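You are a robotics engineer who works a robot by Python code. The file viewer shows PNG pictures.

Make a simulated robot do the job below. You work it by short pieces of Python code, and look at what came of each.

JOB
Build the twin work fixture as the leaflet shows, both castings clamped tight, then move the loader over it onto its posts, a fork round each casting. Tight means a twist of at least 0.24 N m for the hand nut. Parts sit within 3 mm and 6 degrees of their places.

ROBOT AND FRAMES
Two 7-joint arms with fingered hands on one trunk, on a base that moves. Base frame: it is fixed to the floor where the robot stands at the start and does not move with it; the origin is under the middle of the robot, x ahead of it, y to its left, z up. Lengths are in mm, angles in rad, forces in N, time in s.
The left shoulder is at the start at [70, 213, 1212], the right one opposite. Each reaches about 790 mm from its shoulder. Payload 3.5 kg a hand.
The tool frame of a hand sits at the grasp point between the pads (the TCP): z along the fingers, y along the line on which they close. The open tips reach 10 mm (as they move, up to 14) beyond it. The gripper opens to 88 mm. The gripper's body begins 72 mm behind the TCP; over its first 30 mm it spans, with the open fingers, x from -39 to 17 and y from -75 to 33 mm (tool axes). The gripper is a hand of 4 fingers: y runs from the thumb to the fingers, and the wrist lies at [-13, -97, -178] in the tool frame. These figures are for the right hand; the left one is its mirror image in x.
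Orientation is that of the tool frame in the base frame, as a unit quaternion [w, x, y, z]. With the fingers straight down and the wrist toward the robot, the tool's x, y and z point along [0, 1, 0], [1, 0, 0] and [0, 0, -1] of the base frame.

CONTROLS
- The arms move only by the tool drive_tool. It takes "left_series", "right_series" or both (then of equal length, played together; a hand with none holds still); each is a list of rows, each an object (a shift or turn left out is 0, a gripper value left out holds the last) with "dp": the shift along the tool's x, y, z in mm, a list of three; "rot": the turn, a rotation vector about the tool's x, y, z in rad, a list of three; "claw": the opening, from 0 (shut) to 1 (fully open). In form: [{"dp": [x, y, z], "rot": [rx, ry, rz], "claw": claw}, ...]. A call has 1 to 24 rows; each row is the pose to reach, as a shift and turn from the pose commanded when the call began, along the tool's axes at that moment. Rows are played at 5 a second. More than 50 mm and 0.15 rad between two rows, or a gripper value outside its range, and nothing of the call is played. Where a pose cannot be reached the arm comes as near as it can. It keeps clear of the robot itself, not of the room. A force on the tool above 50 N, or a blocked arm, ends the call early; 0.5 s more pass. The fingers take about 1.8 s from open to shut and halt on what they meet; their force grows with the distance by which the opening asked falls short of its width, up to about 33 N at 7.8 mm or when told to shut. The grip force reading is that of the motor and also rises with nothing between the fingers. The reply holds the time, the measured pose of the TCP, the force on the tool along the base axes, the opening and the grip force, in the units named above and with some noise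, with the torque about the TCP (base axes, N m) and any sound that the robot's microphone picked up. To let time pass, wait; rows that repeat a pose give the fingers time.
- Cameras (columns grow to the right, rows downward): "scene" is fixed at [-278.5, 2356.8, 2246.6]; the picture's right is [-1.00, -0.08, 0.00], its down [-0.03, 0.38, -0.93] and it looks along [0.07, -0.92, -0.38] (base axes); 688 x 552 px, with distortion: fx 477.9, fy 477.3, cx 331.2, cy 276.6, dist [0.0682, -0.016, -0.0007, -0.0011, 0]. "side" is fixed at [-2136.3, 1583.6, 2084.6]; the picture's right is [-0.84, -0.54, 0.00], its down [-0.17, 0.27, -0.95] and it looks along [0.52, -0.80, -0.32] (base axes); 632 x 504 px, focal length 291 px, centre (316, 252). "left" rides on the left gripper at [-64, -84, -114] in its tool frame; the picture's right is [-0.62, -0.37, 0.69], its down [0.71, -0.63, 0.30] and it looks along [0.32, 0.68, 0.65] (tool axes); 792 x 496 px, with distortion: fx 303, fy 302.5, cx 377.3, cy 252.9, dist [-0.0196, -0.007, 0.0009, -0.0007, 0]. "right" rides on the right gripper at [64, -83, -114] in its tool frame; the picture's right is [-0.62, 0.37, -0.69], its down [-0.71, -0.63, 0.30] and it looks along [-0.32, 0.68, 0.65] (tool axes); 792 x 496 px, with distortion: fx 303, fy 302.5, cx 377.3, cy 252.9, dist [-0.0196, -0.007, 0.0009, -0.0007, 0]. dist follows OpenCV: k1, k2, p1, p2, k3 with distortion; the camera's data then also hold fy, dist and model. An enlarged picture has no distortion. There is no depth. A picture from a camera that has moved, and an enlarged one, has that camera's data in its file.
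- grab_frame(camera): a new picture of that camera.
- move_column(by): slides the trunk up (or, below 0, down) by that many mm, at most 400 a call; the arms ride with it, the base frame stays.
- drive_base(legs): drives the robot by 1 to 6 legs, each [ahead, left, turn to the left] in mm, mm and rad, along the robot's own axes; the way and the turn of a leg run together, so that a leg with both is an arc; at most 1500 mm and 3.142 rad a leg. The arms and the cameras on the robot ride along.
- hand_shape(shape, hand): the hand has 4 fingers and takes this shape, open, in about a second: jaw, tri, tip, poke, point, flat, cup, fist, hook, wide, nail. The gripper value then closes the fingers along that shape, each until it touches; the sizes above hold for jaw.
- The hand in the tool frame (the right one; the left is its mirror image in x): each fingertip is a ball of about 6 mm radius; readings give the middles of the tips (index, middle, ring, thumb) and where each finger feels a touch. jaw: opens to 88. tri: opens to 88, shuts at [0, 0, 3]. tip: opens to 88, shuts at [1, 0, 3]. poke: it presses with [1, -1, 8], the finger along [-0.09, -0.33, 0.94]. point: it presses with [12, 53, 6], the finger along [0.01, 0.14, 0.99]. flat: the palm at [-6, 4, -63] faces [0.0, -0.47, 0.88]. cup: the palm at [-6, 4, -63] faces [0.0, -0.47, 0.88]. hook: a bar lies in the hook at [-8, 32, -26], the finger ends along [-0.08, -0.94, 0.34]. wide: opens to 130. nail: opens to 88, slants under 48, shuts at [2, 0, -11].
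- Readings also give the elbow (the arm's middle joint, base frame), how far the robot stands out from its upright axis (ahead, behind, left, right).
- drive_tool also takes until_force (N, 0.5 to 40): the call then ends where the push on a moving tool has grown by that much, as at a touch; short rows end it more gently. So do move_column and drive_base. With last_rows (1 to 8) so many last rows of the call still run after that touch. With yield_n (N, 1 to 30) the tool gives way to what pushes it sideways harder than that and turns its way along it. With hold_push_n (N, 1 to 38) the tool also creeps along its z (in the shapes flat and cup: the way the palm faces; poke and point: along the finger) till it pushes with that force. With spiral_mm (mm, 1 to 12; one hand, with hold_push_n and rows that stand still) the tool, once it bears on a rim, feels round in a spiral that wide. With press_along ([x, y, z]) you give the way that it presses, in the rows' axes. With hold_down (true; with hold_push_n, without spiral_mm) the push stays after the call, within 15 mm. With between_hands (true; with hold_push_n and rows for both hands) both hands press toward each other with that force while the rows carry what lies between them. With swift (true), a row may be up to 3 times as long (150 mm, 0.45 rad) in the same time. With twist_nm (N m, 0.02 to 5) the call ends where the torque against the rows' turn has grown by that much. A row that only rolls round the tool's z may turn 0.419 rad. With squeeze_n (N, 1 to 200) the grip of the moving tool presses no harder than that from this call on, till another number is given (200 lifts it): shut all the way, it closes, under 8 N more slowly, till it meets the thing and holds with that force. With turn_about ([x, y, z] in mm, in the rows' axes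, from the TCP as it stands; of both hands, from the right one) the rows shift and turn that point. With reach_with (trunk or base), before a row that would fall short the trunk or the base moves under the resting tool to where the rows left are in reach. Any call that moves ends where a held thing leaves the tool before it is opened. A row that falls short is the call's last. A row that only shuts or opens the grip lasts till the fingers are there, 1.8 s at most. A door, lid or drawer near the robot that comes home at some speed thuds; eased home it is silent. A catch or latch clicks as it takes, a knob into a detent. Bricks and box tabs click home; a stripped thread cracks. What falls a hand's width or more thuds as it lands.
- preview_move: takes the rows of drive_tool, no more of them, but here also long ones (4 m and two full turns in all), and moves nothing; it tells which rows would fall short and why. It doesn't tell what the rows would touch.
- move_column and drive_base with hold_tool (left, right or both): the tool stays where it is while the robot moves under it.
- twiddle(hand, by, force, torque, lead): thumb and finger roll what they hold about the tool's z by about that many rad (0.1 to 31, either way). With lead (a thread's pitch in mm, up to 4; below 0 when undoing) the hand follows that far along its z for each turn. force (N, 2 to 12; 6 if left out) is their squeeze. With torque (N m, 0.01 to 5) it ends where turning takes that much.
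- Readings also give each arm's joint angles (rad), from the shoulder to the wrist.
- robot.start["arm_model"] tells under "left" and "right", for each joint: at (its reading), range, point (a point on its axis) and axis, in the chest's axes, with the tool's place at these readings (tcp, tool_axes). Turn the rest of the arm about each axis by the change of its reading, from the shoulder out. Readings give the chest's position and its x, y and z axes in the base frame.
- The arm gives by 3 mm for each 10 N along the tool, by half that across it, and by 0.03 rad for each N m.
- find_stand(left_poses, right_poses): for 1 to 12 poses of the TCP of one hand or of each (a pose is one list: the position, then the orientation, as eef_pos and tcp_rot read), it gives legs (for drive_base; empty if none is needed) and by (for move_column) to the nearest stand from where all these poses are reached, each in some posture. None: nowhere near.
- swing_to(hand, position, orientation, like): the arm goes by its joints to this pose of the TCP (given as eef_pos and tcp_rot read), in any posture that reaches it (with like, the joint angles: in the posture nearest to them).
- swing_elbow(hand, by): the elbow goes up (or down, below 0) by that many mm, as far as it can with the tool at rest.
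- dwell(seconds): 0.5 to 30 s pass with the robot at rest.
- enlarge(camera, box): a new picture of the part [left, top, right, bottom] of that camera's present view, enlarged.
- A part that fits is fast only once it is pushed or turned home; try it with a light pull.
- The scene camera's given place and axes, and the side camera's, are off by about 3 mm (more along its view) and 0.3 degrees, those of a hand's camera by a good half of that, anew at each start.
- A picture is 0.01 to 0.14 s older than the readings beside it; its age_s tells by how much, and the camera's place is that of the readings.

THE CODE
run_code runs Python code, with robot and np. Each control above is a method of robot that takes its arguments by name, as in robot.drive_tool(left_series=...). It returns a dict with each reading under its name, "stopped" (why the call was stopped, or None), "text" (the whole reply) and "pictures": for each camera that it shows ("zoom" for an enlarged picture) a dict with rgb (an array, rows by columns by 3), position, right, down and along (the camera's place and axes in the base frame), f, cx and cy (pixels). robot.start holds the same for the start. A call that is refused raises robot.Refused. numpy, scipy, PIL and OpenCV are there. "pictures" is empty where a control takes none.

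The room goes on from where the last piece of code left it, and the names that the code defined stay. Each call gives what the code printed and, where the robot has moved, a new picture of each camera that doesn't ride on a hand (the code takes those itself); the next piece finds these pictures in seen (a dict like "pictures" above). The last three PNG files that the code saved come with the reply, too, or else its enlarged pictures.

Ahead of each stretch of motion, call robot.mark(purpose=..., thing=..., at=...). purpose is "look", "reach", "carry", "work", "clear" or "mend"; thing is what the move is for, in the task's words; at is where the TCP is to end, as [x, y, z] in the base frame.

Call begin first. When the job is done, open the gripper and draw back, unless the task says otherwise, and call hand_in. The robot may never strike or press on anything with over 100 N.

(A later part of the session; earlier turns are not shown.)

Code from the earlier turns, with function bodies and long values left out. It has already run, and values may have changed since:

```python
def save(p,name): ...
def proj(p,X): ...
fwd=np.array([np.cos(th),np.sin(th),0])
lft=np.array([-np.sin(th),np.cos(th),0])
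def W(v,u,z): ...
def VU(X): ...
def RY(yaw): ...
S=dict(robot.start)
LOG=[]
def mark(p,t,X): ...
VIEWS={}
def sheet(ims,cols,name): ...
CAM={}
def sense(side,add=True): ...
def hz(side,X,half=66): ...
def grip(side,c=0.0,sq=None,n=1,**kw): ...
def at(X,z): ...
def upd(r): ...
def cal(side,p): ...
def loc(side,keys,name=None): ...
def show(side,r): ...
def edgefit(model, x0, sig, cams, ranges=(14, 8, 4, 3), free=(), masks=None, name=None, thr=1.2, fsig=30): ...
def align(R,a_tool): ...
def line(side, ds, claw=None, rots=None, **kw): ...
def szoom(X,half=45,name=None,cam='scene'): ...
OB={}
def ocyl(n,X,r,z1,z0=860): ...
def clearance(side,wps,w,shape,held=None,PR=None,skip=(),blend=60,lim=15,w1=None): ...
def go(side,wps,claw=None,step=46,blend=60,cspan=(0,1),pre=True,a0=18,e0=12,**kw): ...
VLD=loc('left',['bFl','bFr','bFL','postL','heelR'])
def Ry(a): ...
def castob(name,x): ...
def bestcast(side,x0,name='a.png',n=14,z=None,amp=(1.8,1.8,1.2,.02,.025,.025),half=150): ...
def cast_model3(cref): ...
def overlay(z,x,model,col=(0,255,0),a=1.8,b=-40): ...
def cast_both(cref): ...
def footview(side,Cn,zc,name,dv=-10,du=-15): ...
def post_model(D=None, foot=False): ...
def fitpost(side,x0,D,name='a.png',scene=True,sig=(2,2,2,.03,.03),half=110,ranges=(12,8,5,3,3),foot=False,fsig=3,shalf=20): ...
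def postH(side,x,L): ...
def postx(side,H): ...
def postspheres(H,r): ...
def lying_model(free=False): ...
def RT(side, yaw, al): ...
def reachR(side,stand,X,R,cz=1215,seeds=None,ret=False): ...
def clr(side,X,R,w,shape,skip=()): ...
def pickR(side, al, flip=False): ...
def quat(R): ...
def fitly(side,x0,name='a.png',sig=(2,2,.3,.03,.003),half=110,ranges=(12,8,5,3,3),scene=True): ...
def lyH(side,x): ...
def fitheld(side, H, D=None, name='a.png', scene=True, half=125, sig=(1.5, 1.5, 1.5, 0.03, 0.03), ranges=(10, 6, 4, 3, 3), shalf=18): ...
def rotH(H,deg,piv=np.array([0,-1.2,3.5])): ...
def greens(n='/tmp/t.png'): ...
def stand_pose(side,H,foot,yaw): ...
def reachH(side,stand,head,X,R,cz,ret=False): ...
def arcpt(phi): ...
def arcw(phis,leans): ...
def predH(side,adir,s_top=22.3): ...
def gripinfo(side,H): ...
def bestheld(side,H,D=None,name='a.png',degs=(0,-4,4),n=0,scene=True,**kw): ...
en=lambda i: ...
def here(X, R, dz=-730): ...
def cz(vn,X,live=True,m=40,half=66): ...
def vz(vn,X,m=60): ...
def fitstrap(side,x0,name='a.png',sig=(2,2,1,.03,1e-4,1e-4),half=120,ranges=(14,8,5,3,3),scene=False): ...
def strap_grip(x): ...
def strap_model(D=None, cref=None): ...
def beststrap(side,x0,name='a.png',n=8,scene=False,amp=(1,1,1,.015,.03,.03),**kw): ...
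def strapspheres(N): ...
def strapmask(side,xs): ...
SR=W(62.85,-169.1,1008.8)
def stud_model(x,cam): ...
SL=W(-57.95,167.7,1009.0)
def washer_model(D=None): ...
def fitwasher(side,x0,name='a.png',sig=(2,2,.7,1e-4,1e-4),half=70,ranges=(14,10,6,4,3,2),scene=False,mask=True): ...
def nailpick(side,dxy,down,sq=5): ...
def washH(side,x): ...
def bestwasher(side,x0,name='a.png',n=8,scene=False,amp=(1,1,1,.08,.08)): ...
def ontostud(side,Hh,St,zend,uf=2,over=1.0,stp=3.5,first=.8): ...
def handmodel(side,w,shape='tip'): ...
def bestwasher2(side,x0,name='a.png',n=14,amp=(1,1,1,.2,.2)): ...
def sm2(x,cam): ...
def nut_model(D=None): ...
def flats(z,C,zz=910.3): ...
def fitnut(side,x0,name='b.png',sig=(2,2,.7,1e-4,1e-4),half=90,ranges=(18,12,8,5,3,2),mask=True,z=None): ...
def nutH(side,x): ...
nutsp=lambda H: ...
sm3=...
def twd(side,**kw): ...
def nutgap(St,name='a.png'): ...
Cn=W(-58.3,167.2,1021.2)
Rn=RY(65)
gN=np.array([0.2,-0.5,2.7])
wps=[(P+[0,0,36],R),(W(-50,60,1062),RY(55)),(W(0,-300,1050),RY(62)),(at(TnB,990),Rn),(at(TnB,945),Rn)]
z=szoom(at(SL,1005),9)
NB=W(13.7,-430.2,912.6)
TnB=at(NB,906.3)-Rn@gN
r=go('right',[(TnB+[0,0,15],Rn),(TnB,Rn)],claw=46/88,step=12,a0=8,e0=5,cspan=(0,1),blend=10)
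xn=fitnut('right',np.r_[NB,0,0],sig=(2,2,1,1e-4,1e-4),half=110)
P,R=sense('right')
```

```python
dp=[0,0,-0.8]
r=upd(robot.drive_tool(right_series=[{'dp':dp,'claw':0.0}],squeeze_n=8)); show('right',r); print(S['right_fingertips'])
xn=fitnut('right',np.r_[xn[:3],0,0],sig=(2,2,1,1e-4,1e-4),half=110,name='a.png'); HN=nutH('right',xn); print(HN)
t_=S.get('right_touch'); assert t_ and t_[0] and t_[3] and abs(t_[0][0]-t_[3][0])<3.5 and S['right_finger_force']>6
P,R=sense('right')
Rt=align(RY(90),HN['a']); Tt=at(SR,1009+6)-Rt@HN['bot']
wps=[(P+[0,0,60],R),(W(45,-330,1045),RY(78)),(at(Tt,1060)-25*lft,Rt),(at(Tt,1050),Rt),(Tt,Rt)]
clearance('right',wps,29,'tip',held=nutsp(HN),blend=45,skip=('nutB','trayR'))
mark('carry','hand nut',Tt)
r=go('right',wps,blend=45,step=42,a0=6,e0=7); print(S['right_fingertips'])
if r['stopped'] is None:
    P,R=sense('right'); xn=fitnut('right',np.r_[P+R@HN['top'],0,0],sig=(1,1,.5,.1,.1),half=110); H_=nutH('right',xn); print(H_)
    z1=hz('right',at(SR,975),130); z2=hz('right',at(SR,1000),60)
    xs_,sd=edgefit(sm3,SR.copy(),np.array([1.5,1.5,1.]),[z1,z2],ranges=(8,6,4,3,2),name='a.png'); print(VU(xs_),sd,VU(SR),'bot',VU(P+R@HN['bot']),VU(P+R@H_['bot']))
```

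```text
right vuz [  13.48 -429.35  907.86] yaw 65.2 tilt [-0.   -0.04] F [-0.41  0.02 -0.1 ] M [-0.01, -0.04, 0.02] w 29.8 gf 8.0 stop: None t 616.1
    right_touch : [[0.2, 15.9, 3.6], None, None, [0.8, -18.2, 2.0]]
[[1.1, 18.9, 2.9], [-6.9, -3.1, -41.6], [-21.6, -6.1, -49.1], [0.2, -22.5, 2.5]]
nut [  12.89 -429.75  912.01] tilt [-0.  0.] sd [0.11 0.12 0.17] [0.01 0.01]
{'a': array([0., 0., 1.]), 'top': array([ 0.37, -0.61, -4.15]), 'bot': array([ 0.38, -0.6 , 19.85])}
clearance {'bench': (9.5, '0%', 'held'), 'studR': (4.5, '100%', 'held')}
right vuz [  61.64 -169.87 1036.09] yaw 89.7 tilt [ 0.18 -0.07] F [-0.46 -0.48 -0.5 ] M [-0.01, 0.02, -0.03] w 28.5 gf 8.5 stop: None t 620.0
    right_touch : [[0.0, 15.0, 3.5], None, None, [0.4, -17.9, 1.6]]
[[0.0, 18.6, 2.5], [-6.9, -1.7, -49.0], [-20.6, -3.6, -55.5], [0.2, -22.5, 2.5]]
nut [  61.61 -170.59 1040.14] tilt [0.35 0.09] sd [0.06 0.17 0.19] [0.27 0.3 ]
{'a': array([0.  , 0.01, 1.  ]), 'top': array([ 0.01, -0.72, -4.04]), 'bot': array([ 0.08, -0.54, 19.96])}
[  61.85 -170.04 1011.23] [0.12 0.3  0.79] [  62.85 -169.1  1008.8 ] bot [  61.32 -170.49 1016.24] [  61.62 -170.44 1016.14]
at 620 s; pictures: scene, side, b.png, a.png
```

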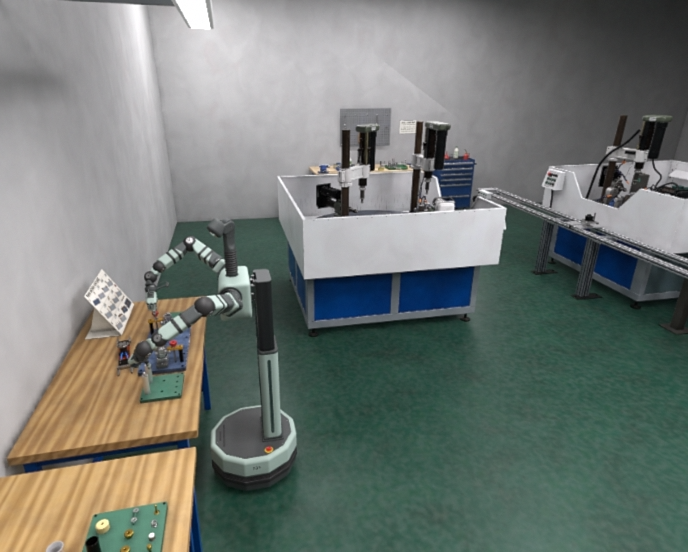

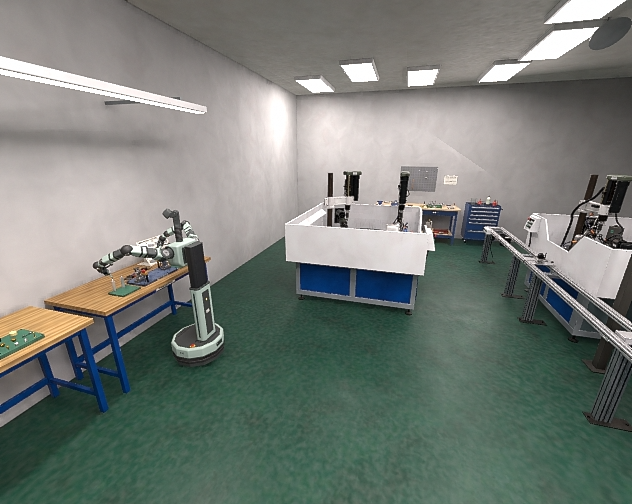

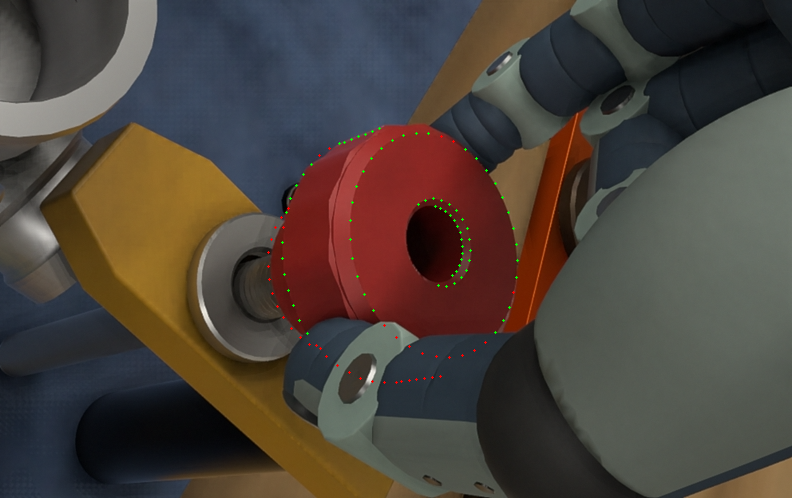

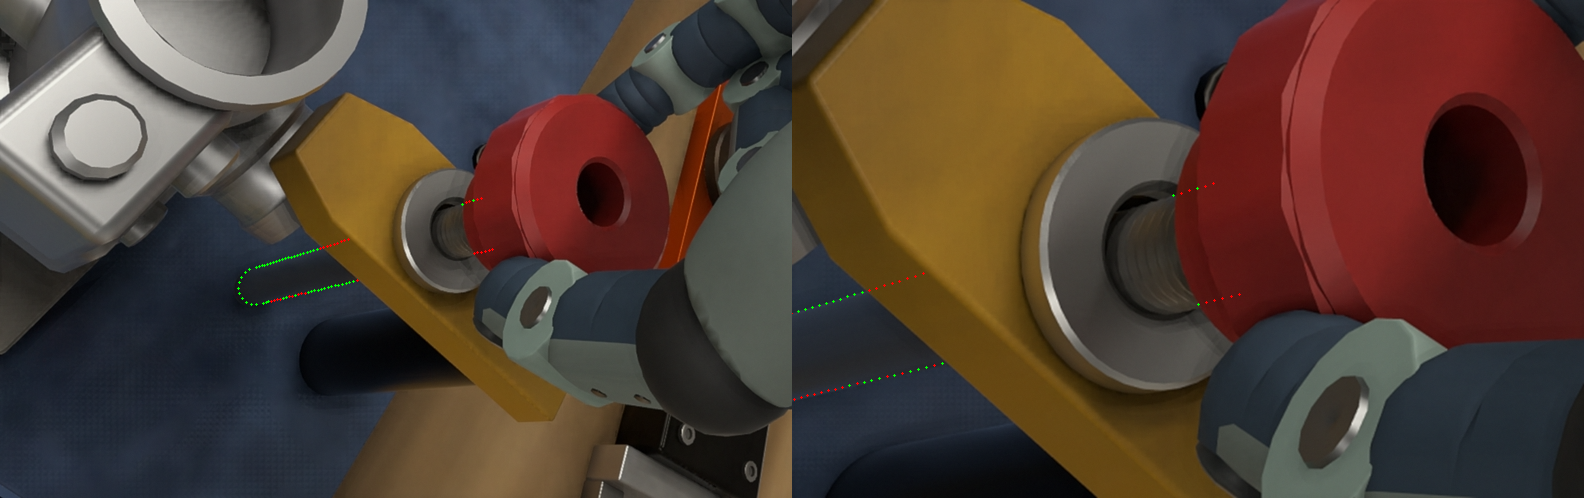

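```python
HN=H_; d=0.6*fwd+0.8*lft
r=line('right',[d-[0,0,z_] for z_ in (3,6,8.5,11,13.5,16,18)],until_force=3)
P,R=sense('right'); print('bot',VU(P+R@HN['bot']))
xn=fitnut('right',np.r_[P+R@HN['top'],0,0],sig=(1,1,.5,.1,.1),half=110); H_=nutH('right',xn); print(H_)
z=szoom(at(SR,1005),9); save(z,'a.png')
```

```text
right vuz [  63.52 -168.   1022.41] yaw 89.8 tilt [ 0.16 -0.19] F [-2.53  1.31  2.  ] M [0.0, 0.05, 0.05] w 29.1 gf 7.9 stop: stopped in row 7 (right hand): the force on the tool changed by as much as was asked; the commanded pose now lies on the row's line, as far along as the tool got t 622.1
    right_touch : [[-0.1, 15.2, 2.6], None, None, [1.0, -18.5, 1.3]]
    stopped in row 7 (right hand) : the force on the tool changed by as much as was asked; the commanded pose now lies on the row's line, as far along as the tool got
bot [  63.5  -168.61 1002.45]
nut [  62.99 -168.58 1026.6 ] tilt [ 1.37 -0.11] sd [0.06 0.14 0.17] [0.22 0.31]
{'a': array([-0.01,  0.03,  1.  ]), 'top': array([ 0.52, -0.59, -4.19]), 'bot': array([ 0.37,  0.02, 19.8 ])}
at 622 s; pictures: scene, side, b.png, a.png
```

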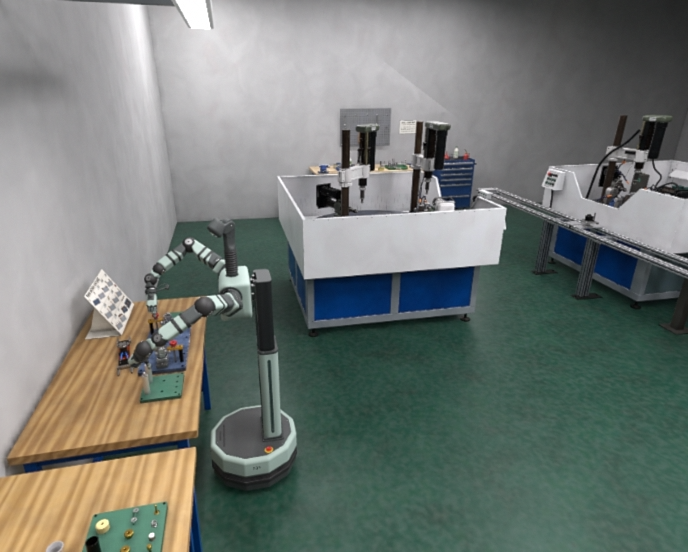

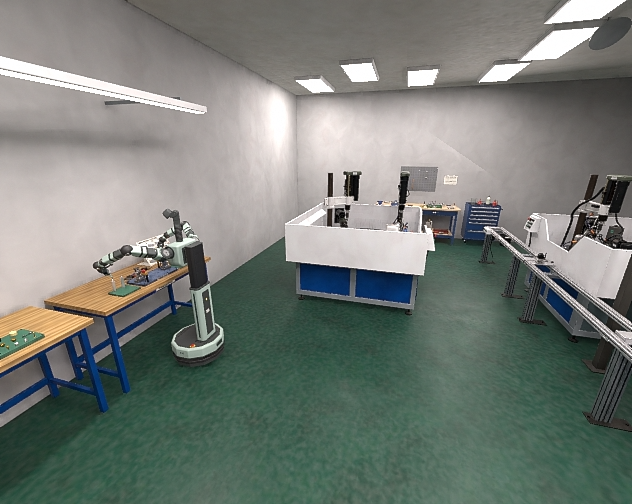

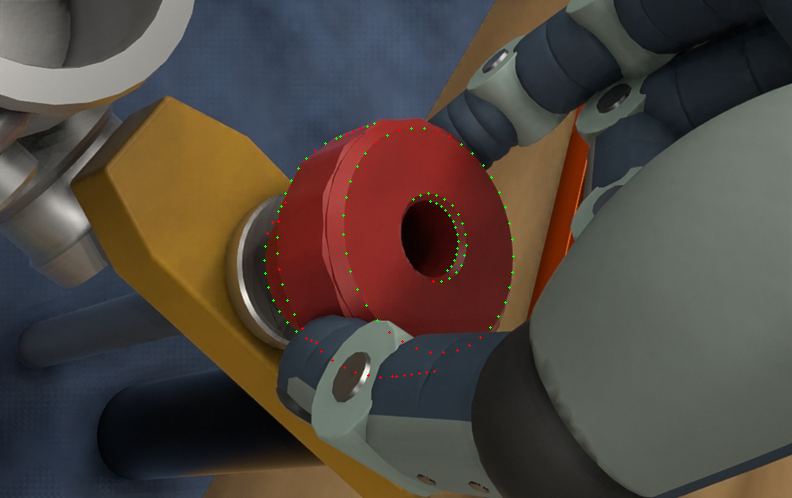

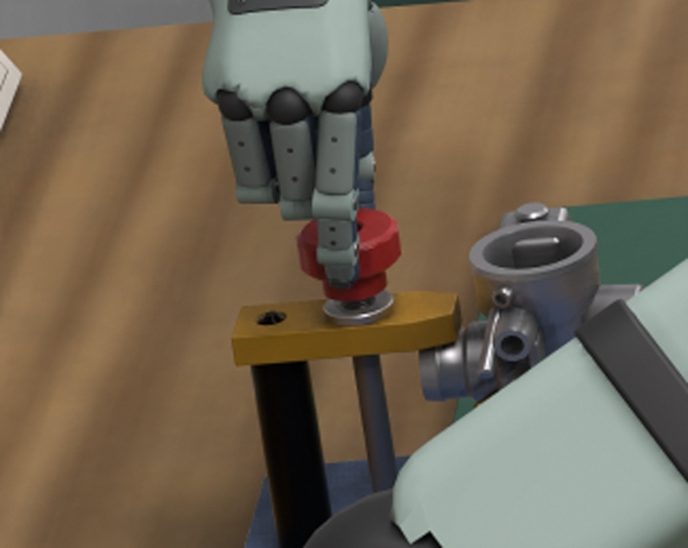

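```python
mark('work','hand nut',at(SR,1017.5))
r=twd('right',by=22,lead=1.5,torque=0.13,force=6)
P,R=sense('right'); xn=fitnut('right',np.r_[at(SR,1021.5),0,0],sig=(1,1,1.5,.1,.1),half=110); H_=nutH('right',xn); print(H_)
z=szoom(at(SR,1005),9); save(z,'a.png')
```

```text
right vuz [  65.38 -168.23 1018.23] yaw 89.7 tilt [ 0.18 -0.19] F [-0.13 -0.07 -0.8 ] M [-0.01, 0.0, -0.01] w 38.3 gf 0.0 stop: None t 681.4
    fingers rolled : 20.141
    strokes : 30
[[0.7, 24.1, 3.0], [-7.4, -1.4, -42.9], [-21.2, -5.7, -49.9], [0.6, -26.2, 1.7]]
nut [  63.15 -169.01 1022.61] tilt [ 0.49 -0.56] sd [0.05 0.13 0.16] [0.19 0.22]
{'a': array([-0.01,  0.01,  1.  ]), 'top': array([ 2.21, -0.81, -4.39]), 'bot': array([ 2.  , -0.6 , 19.61])}
at 681 s; pictures: scene, side, b.png, a.png
```

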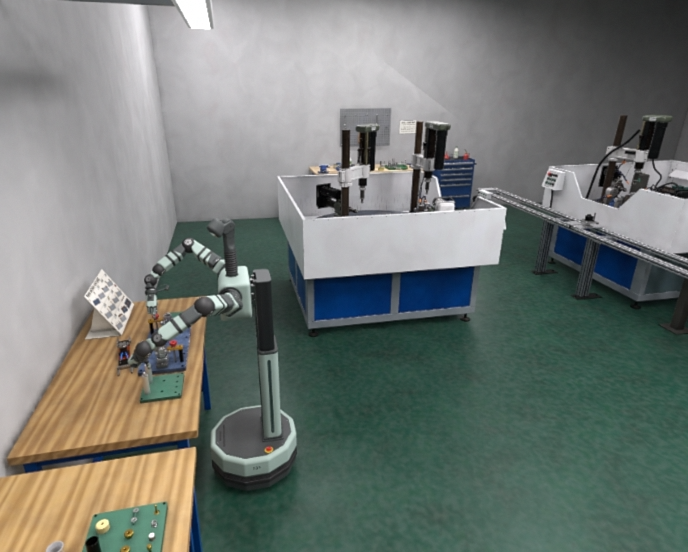

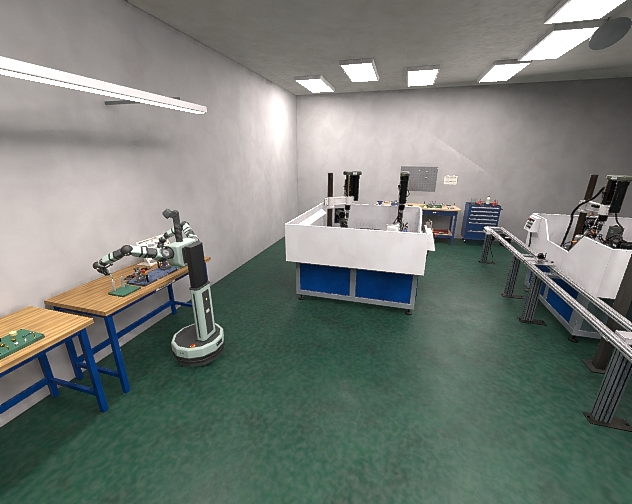

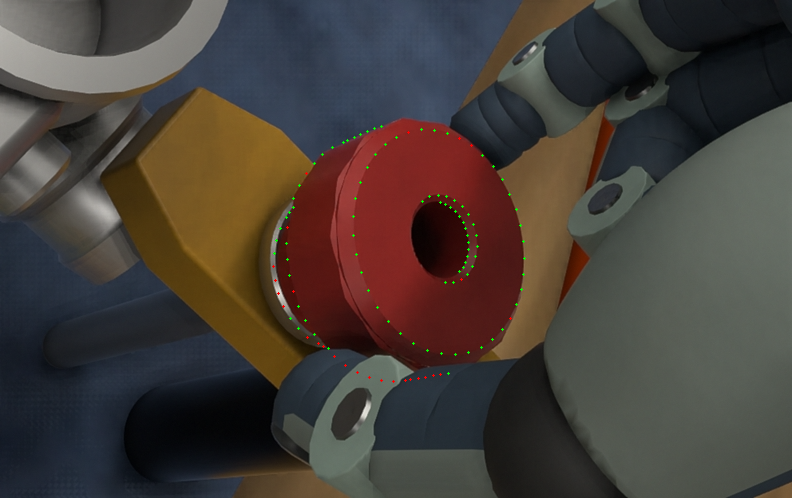

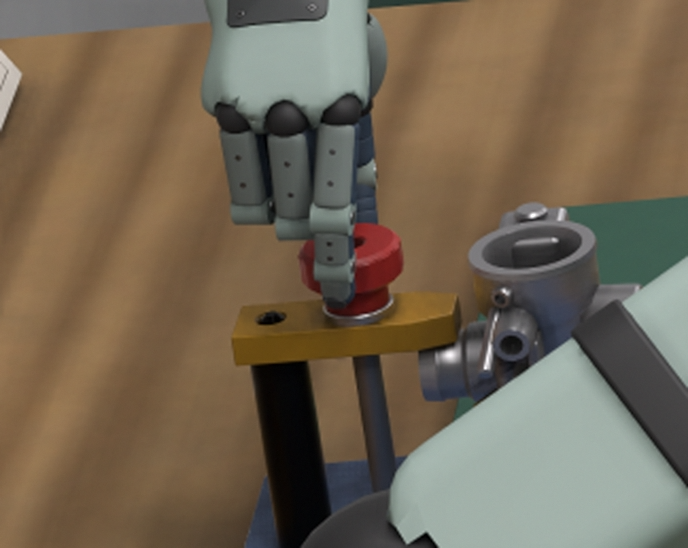

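```python
r=twd('right',by=5,lead=1.5,torque=0.13,force=6)
P,R=sense('right'); xn=fitnut('right',np.r_[at(SR,1021.5),0,0],sig=(1,1,1.5,.1,.1),half=110); H_=nutH('right',xn); print(H_)
z=szoom(at(SR,1005),9); save(z,'a.png')
```

```text
right vuz [  65.02 -169.6  1016.21] yaw 50.7 tilt [ 0.07 -0.06] F [ 0.48 -0.46  0.  ] M [-0.01, 0.03, 0.03] w 40.0 gf 0.0 stop: the twist at the wrist rose to the torque asked for t 705.2
    right_mean force : [0.2, -0.08, 0.11]
    fingers rolled : 1.292
    strokes : 4
[[0.2, 25.5, 3.1], [-6.9, -2.7, -40.1], [-21.0, -5.9, -46.8], [-0.2, -26.8, 3.1]]
nut [  62.48 -169.26 1021.44] tilt [ 0.41 -0.06] sd [0.11 0.07 0.15] [0.22 0.17]
{'a': array([0.  , 0.01, 1.  ]), 'top': array([ 2.18, -1.35, -5.24]), 'bot': array([ 2.26, -1.18, 18.76])}
at 705 s; pictures: scene, side, b.png, a.png
```

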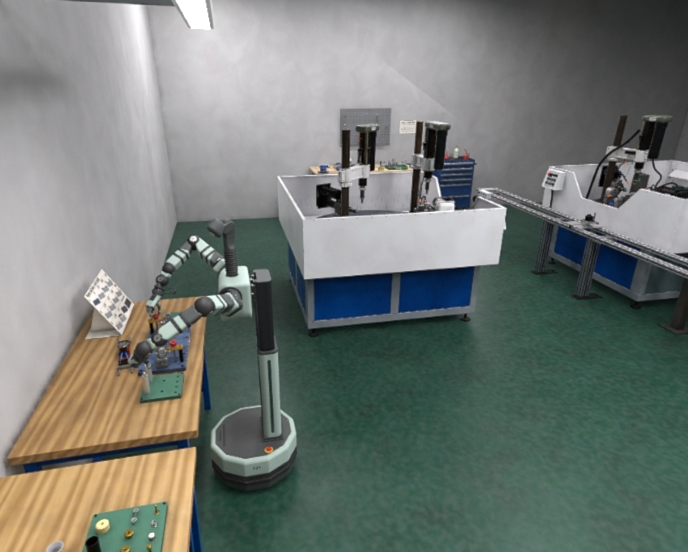

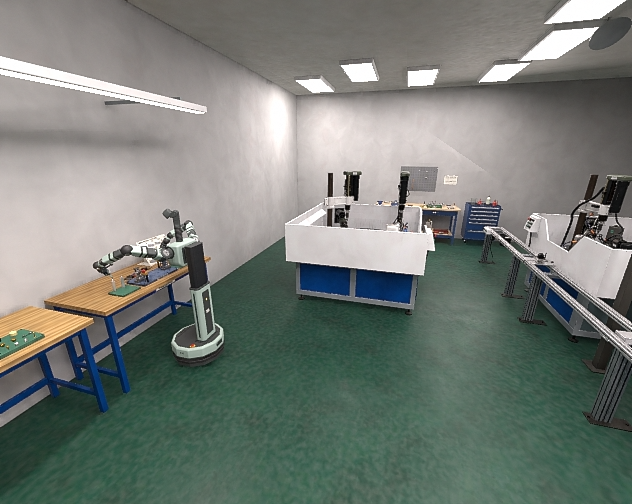

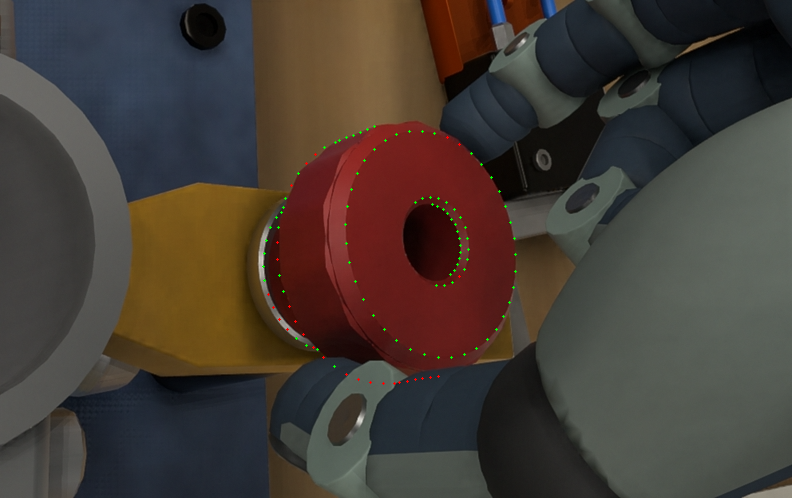

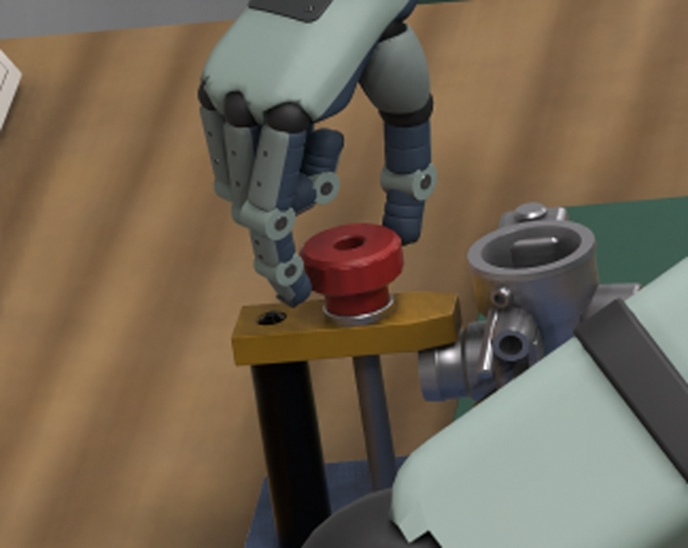

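```python
CnR=W(62.7,-169.1,1021.2); ocyl('nutB',CnR,18,1021.3,997)
P,R=sense('right'); Rb=RY(118); gT=np.array([-0.3,-1.0,3.2]); Tb=at(CnR,1021.2-6)-Rb@gT
mark('reach','hand nut',Tb)
clearance('right',[(P+[0,0,14],R),(Tb+[0,0,17],Rb)],44,'tip',blend=10,skip=('nutB',))
clearance('right',[(Tb,Rb)],87,'tri',blend=5,PR=(Tb+[0,0,17],Rb),w1=46,skip=('nutB',))
r=go('right',[(P+[0,0,14],R),(Tb+[0,0,17],Rb)],claw=60/88,step=44,a0=14,e0=20,blend=10)
r=upd(robot.hand_shape(shape='tri',hand='right')); show('right',r); print(S['right_fingertips'])
xn=fitnut('right',np.r_[CnR,0,0],sig=(1.5,1.5,.6,1e-4,1e-4),half=110)
z=fitnut.z; dd=xn[:3]-z['position']; C_=xn[:3]+dd*(1021.5-xn[2])/dd[2]; print(VU(C_))
Tb=at(C_,1021.2-6)-Rb@gT
r=go('right',[(Tb,Rb)],claw=44/88,step=5,a0=4,e0=3)
xn=fitnut('right',np.r_[CnR,0,0],sig=(1.5,1.5,.6,1e-4,1e-4),half=110); H_=nutH('right',xn); print(H_, S['right_fingertips'])
```

```text
clearance {}
clearance {}
right vuz [  61.88 -168.15 1038.15] yaw 117.7 tilt [ 0.3  -0.03] F [-1.07 -0.09  0.3 ] M [0.01, 0.01, 0.01] w 57.3 gf 0.1 stop: None t 707.9
right vuz [  61.96 -167.92 1038.08] yaw 117.6 tilt [ 0.26 -0.06] F [ 0.07 -0.13  0.  ] M [0.03, -0.01, -0.01] w 77.9 gf 0.0 stop: None t 708.8
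[[6.8, 49.6, 2.1], [-8.1, 45.6, 2.2], [-21.0, -5.9, -46.8], [0.2, -49.6, 0.8]]
nut [  62.5  -169.94 1022.91] tilt [0. 0.] sd [0.03 0.14 0.18] [0.01 0.01]
[  62.72 -168.83 1021.5 ]
right vuz [  62.61 -168.31 1016.52] yaw 118.1 tilt [ 0.3  -0.21] F [-0.48  0.15  0.1 ] M [0.02, 0.01, 0.02] w 45.2 gf 0.0 stop: None t 712.1
nut [  62.98 -170.67 1022.05] tilt [0. 0.] sd [0.03 0.13 0.14] [0.01 0.01]
{'a': array([0.  , 0.01, 1.  ]), 'top': array([ 0.76, -2.29, -5.52]), 'bot': array([ 0.83, -2.15, 18.48])} [[6.8, 27.3, 3.4], [-6.9, 28.9, 3.1], [-21.0, -5.9, -46.8], [-0.2, -28.2, 1.8]]
at 712 s; pictures: scene, side, b.png
```

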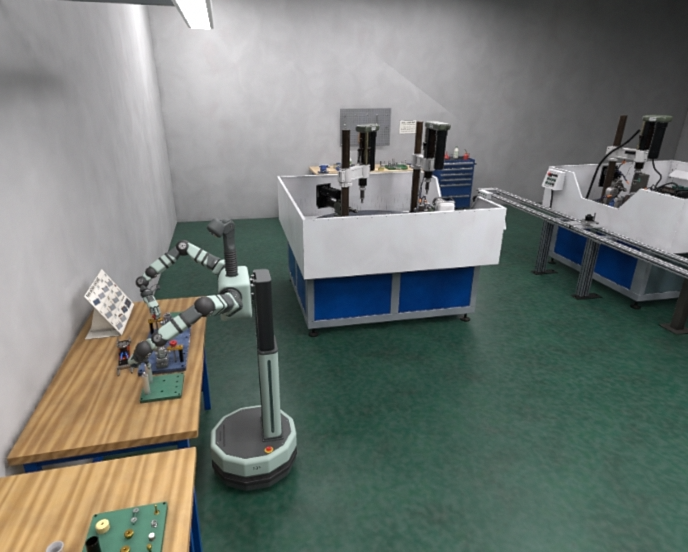

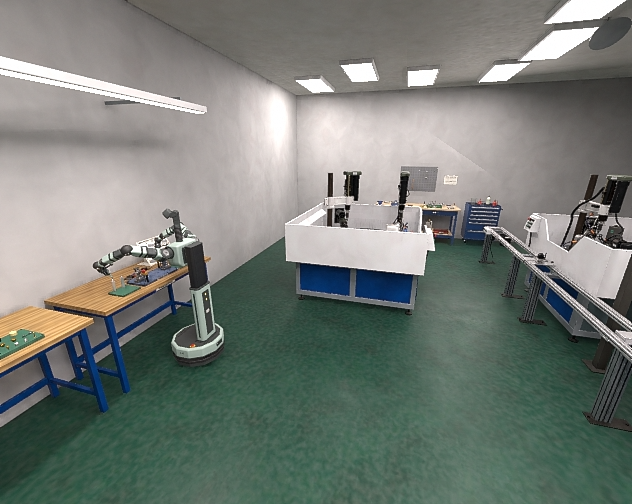

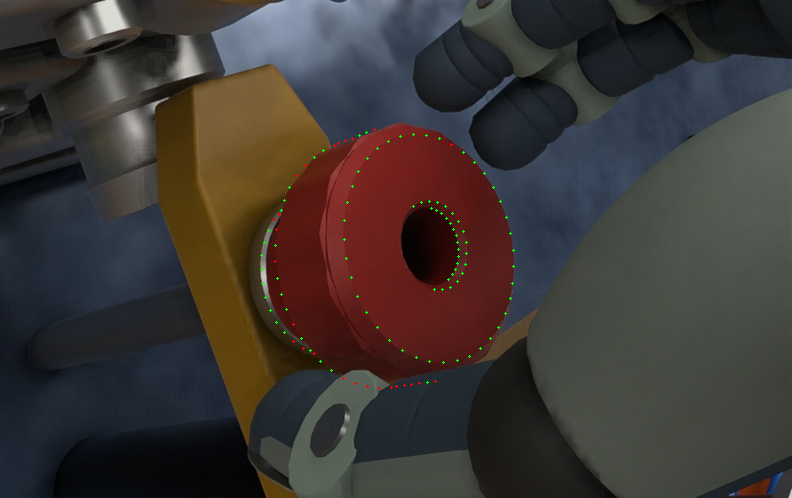

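```python
dp=[0.8,-0.7,-1.8]
r=upd(robot.drive_tool(right_series=[{'dp':dp,'claw':40/88},{'dp':dp,'claw':0.0}],squeeze_n=24)); show('right',r); print(S['right_fingertips'])
t_=S.get('right_touch'); assert t_ and t_[0] and t_[1] and t_[3]
mark('work','hand nut',Tb)
rows=[{'rot':[0,0,float(a_)]} for a_ in np.arange(.06,1.45,.06)]
r=upd(robot.drive_tool(right_series=rows,twist_nm=0.36,turn_about=[-0.5,-1.6,0])); show('right',r); print(S['right_fingertips'])
xn=fitnut('right',np.r_[CnR,0,0],sig=(1.5,1.5,.6,1e-4,1e-4),half=110); H_=nutH('right',xn); print(H_)
```

```text
right vuz [  61.88 -170.46 1018.45] yaw 118.1 tilt [ 0.27 -0.07] F [-1.27 -2.75  0.  ] M [0.02, -0.01, 0.04] w 22.3 gf 23.6 stop: None t 713.9
    right_touch : [[6.8, 13.9, 3.1], [-7.4, 14.7, 3.2], None, [0.1, -16.9, 3.5]]
[[7.8, 17.1, 3.0], [-9.3, 17.0, 3.0], [-20.6, -6.1, -51.0], [0.8, -19.4, 2.9]]
right vuz [  61.61 -167.53 1017.88] yaw 77.7 tilt [-0.04 -0.23] F [-2.83 -0.69  0.  ] M [0.02, 0.02, 0.36] w 22.1 gf 24.2 stop: stopped in row 13 (right hand): the torque grew by the amount asked; the commanded pose is now the measured one t 719.6
    right_touch : [[6.2, 14.2, 3.2], [-5.7, 16.1, 3.1], None, [1.7, -17.1, 2.2]]
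    stopped in row 13 (right hand) : the torque grew by the amount asked; the commanded pose is now the measured one
[[6.4, 17.6, 3.0], [-6.5, 18.1, 3.1], [-20.7, -3.9, -55.6], [1.9, -20.2, 2.6]]
nut [  61.4  -168.47 1021.67] tilt [ 0. -0.] sd [0.09 0.15 0.19] [0.01 0.01]
{'a': array([0., 0., 1.]), 'top': array([ 0.01, -0.98, -3.78]), 'bot': array([ 0.02, -0.88, 20.22])}
at 720 s; pictures: scene, side, b.png
```

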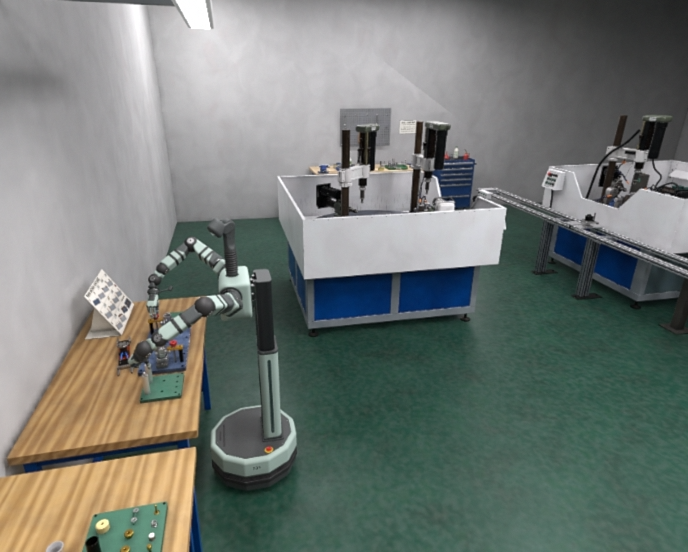

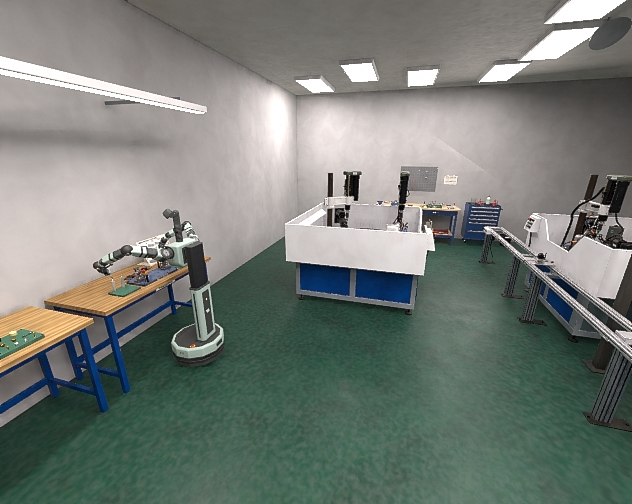

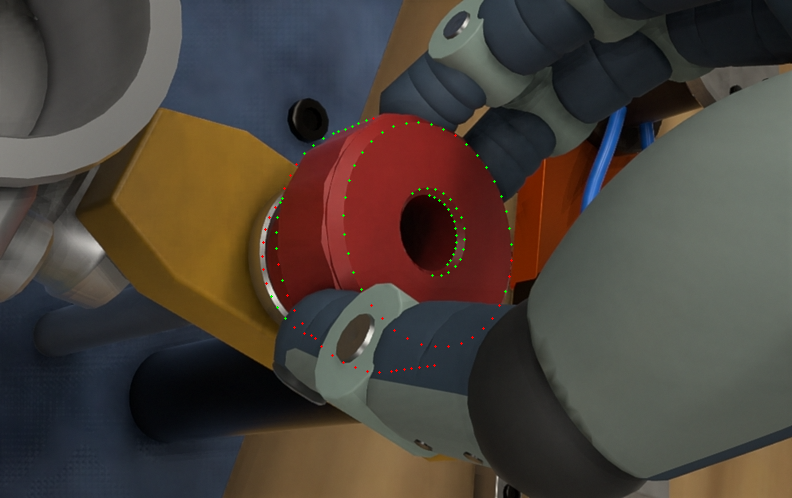

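```python
V=VIEWS[VLD]; print(V['side'],len(V['zooms']),VU(V['full']['position']))
sheet([np.asarray(q['rgb']).astype(np.uint8) for q in [V['full']]+V['zooms'][:5]],2,'a.png')
z1=szoom(W(210,2,910),50); z2=szoom(W(210,2,910),30,cam='side'); z3=szoom(W(330,-440,980),45); z4=szoom(W(330,-440,980),30,cam='side')
sheet([np.asarray(q['rgb']).astype(np.uint8) for q in (z1,z2,z3,z4)],2,'b.png')
print(OB['loader'],OB['flange'])
```

```text
left 11 [  19.26   96.1  1168.  ]
('box', array([1001.19,  210.43,  892.  ]), array([[ 0.88, -0.47,  0.  ],
       [ 0.47,  0.88,  0.  ],
       [ 0.  ,  0.  ,  1.  ]]), array([ 37., 203.,  16.])) ('cyl', array([1001.19,  210.43]), 30, 860, 950)
at 720 s; pictures: a.png, b.png
```

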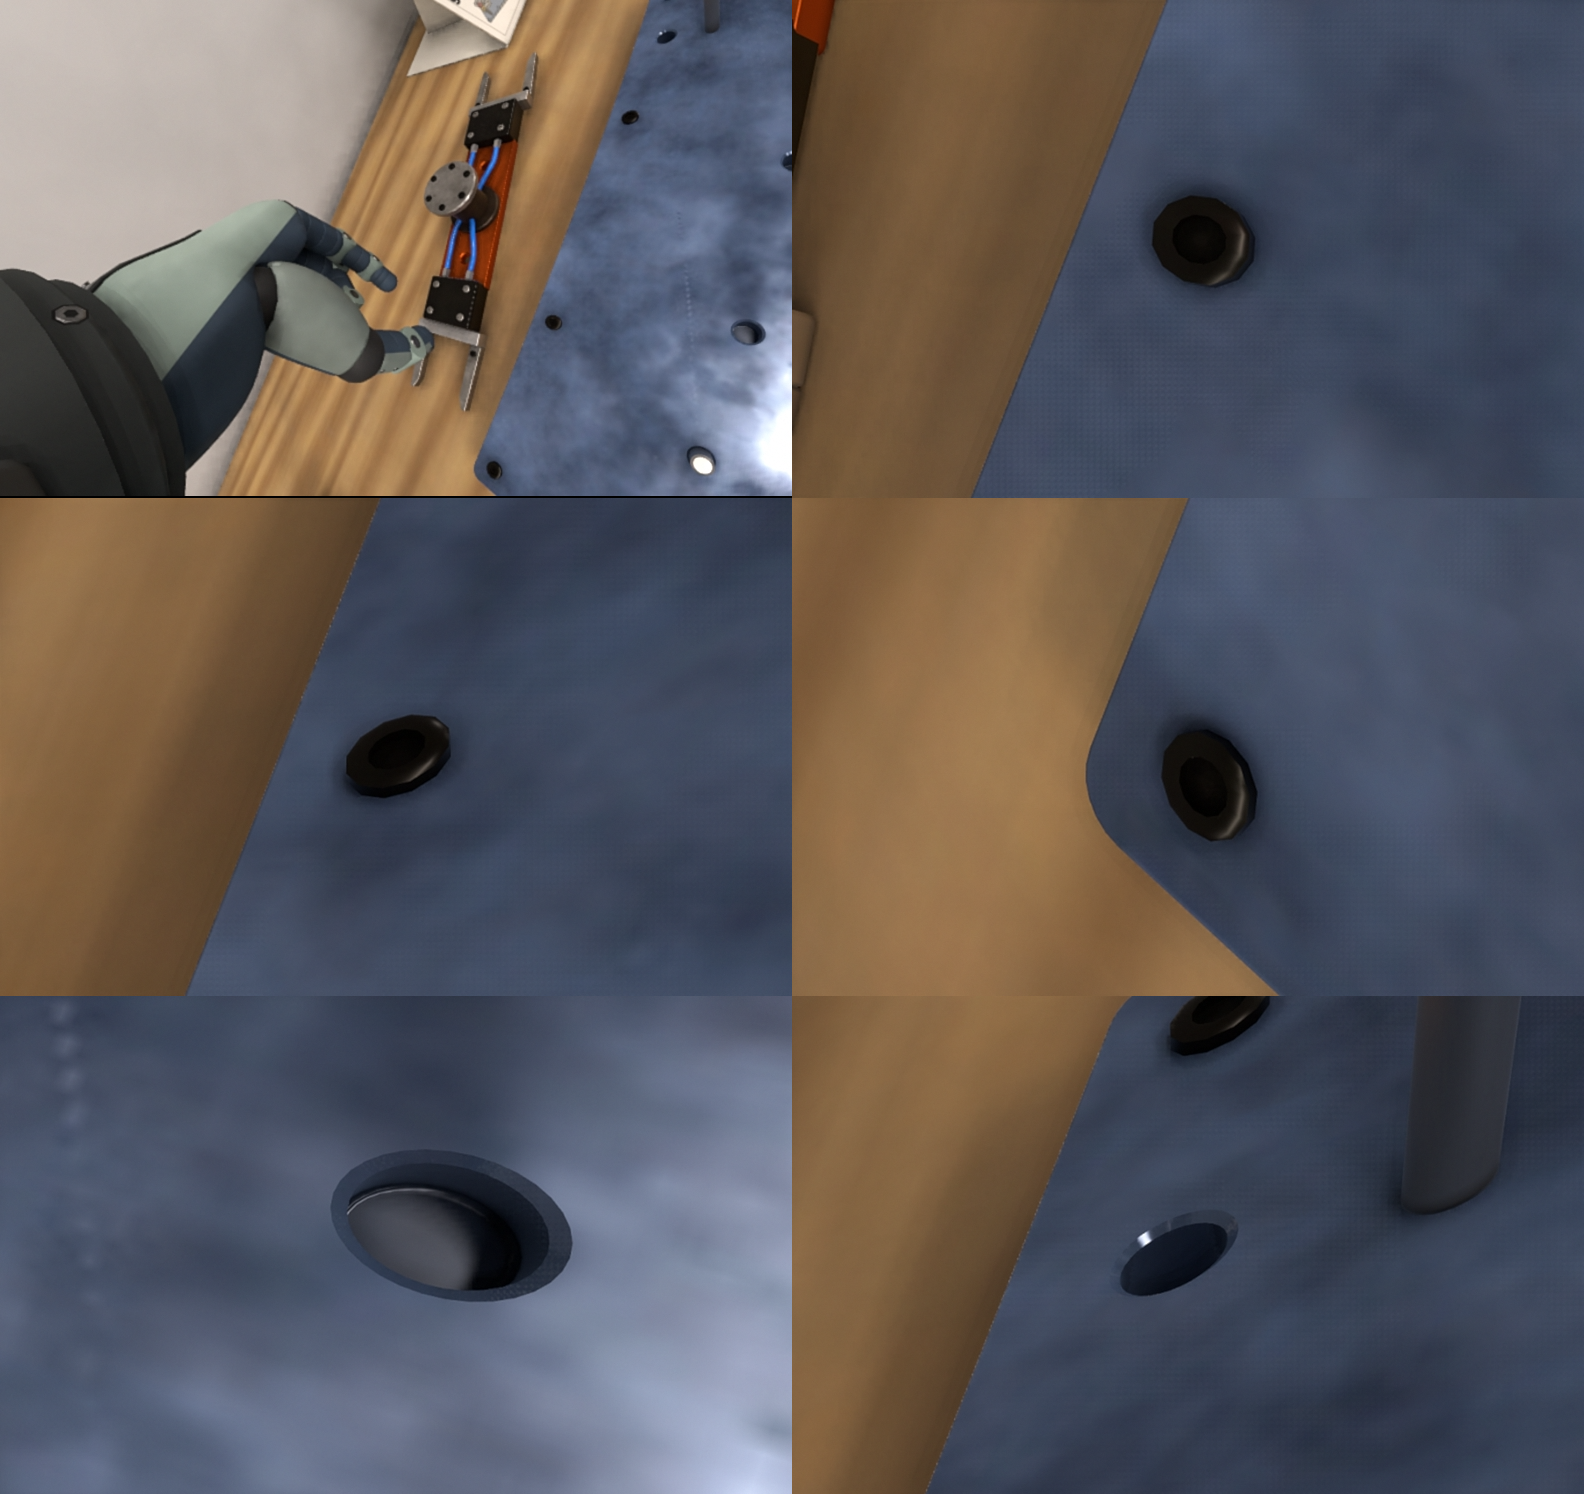

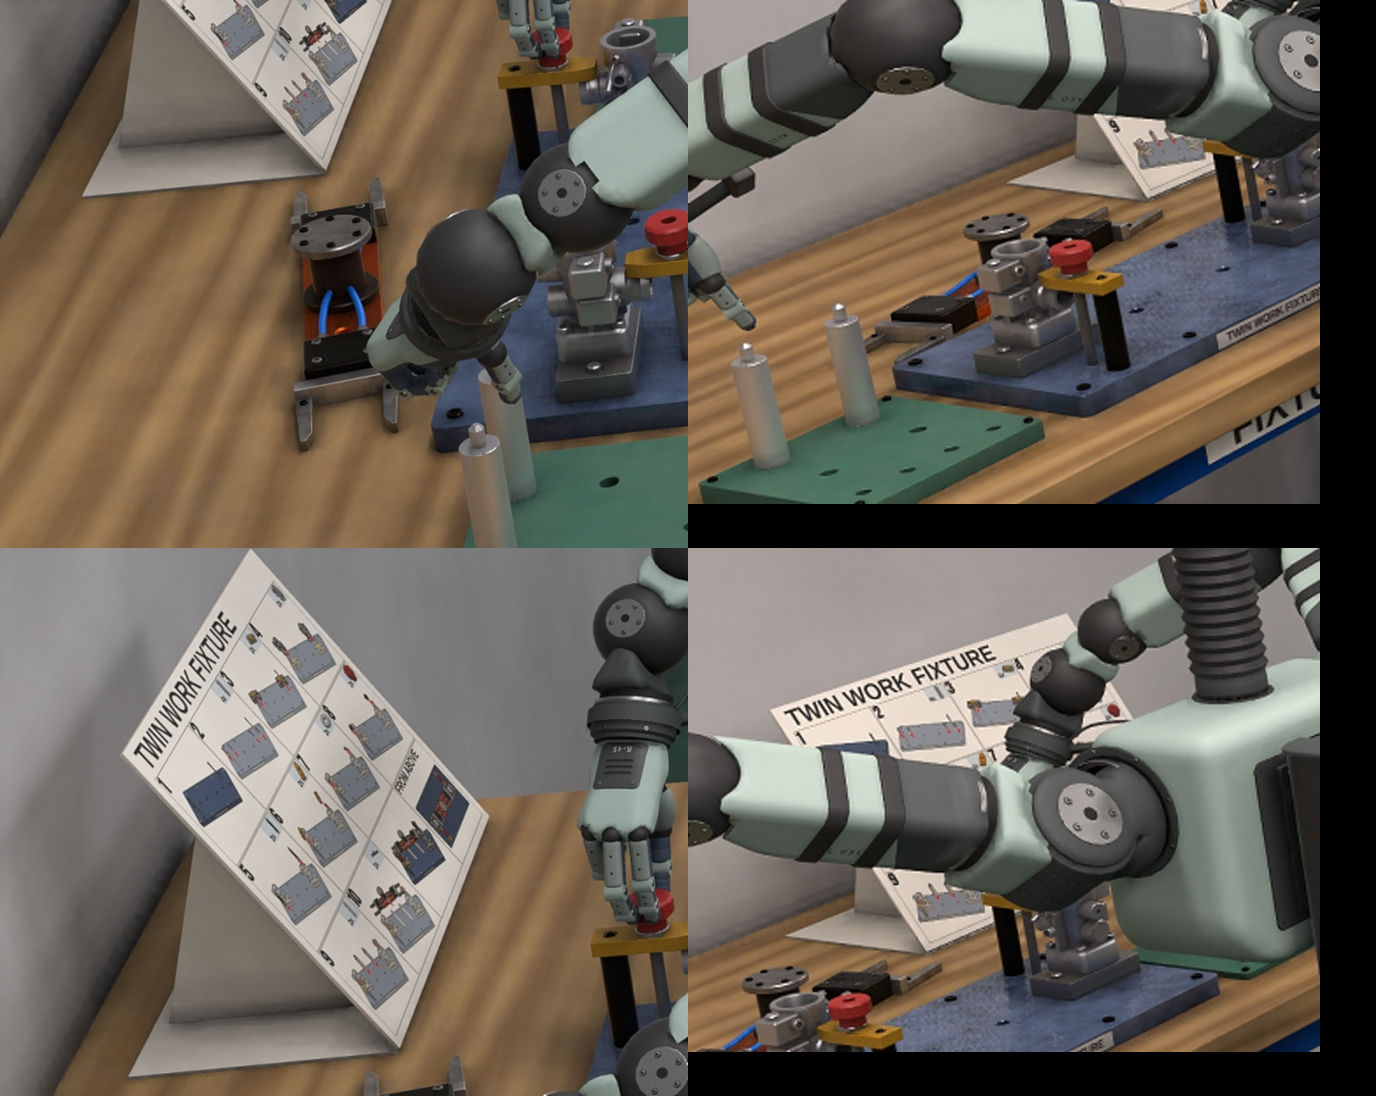

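```python
P,R=sense('right'); c=cal('right',CAM['right'])
def camat(c,P,R,P1,R1):
    q=dict(c); M=R1@R.T; q['position']=P1+M@(c['position']-P)
    for k in ('right','down','along'): q[k]=M@np.array(c[k])
    return q
pts={'Lc':W(210,2,945),'LR':W(246,-190,890),'LL':W(174,194,890),'pL':W(3,54,902),'pR':W(2,-56,902),'pRt':W(2,-56,1015),'pLt':W(3,54,1015)}
for X,yw in [(W(130,-150,1090),45),(W(130,-150,1090),70),(W(150,-130,1080),80),(W(170,-130,1060),90),(W(120,-180,1080),60)]:
    q=camat(c,P,R,X,RY(yw)); print(VU(X),yw,{k:proj(q,v)[0].round().astype(int).tolist() for k,v in pts.items()})
```

```text
[ 130. -150. 1090.] 45 {'Lc': [307, 193], 'LR': [328, 367], 'LL': [245, 77], 'pL': [53, 111], 'pR': [33, 237], 'pRt': [17, 154], 'pLt': [55, -7]}
[ 130. -150. 1090.] 70 {'Lc': [352, 238], 'LR': [313, 416], 'LL': [334, 142], 'pL': [186, 117], 'pR': [125, 193], 'pRt': [151, 112], 'pLt': [225, 34]}
[ 150. -130. 1080.] 80 {'Lc': [354, 259], 'LR': [281, 453], 'LL': [352, 165], 'pL': [204, 119], 'pR': [123, 181], 'pRt': [149, 92], 'pLt': [248, 37]}
[ 170. -130. 1060.] 90 {'Lc': [364, 261], 'LR': [255, 462], 'LL': [375, 177], 'pL': [236, 107], 'pR': [146, 146], 'pRt': [183, 44], 'pLt': [289, 25]}
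[ 120. -180. 1080.] 60 {'Lc': [349, 198], 'LR': [335, 368], 'LL': [315, 102], 'pL': [162, 88], 'pR': [119, 175], 'pRt': [143, 83], 'pLt': [198, -10]}
at 720 s; pictures: none, as the robot has not moved
```

```python
Xw=W(135,-160,1085)
mark('clear','hand nut',Xw)
r=grip('right',44/88)
z=hz('right',at(CnR,1005),80); save(z,'c.png')
P,R=sense('right')
r=go('right',[(P+[0,0,40],R),(Xw,RY(60))],claw=80/88,cspan=(.4,1),blend=30,step=30,a0=10,e0=12)
vn=loc('right',['postL','postR','bFl','bFr','bNl','bNr','bFR','bFL'],'b.png'); VLR=vn
save(CAM['right'],'a.png')
```

```text
right vuz [  62.75 -168.1  1019.13] yaw 77.2 tilt [-0.03 -0.2 ] F [-0.26  0.5  -0.7 ] M [0.02, -0.02, 0.03] w 44.6 gf 0.1 stop: None t 721.3
    right_mean force : [-0.65, -0.33, 0.1]
[[8.1, 28.5, 3.9], [-6.5, 28.8, 4.5], [-20.7, -5.9, -47.5], [-0.5, -29.0, 2.3]]
right vuz [ 133.36 -160.23 1084.36] yaw 60.0 tilt [-0.01 -0.18] F [ 0.23 -0.28  0.  ] M [-0.02, -0.03, 0.03] w 78.3 gf 0.1 stop: None t 723.2
R79 corr [-0.93  1.39  1.55  0.45  1.2  -0.22] {'postL': 0.1, 'postR': 0.13, 'bFl': 0.1, 'bFr': 0.06, 'bFR': 0.18, 'bFL': 0.19}
at 723 s; pictures: scene, side, c.png, b.png, a.png
```

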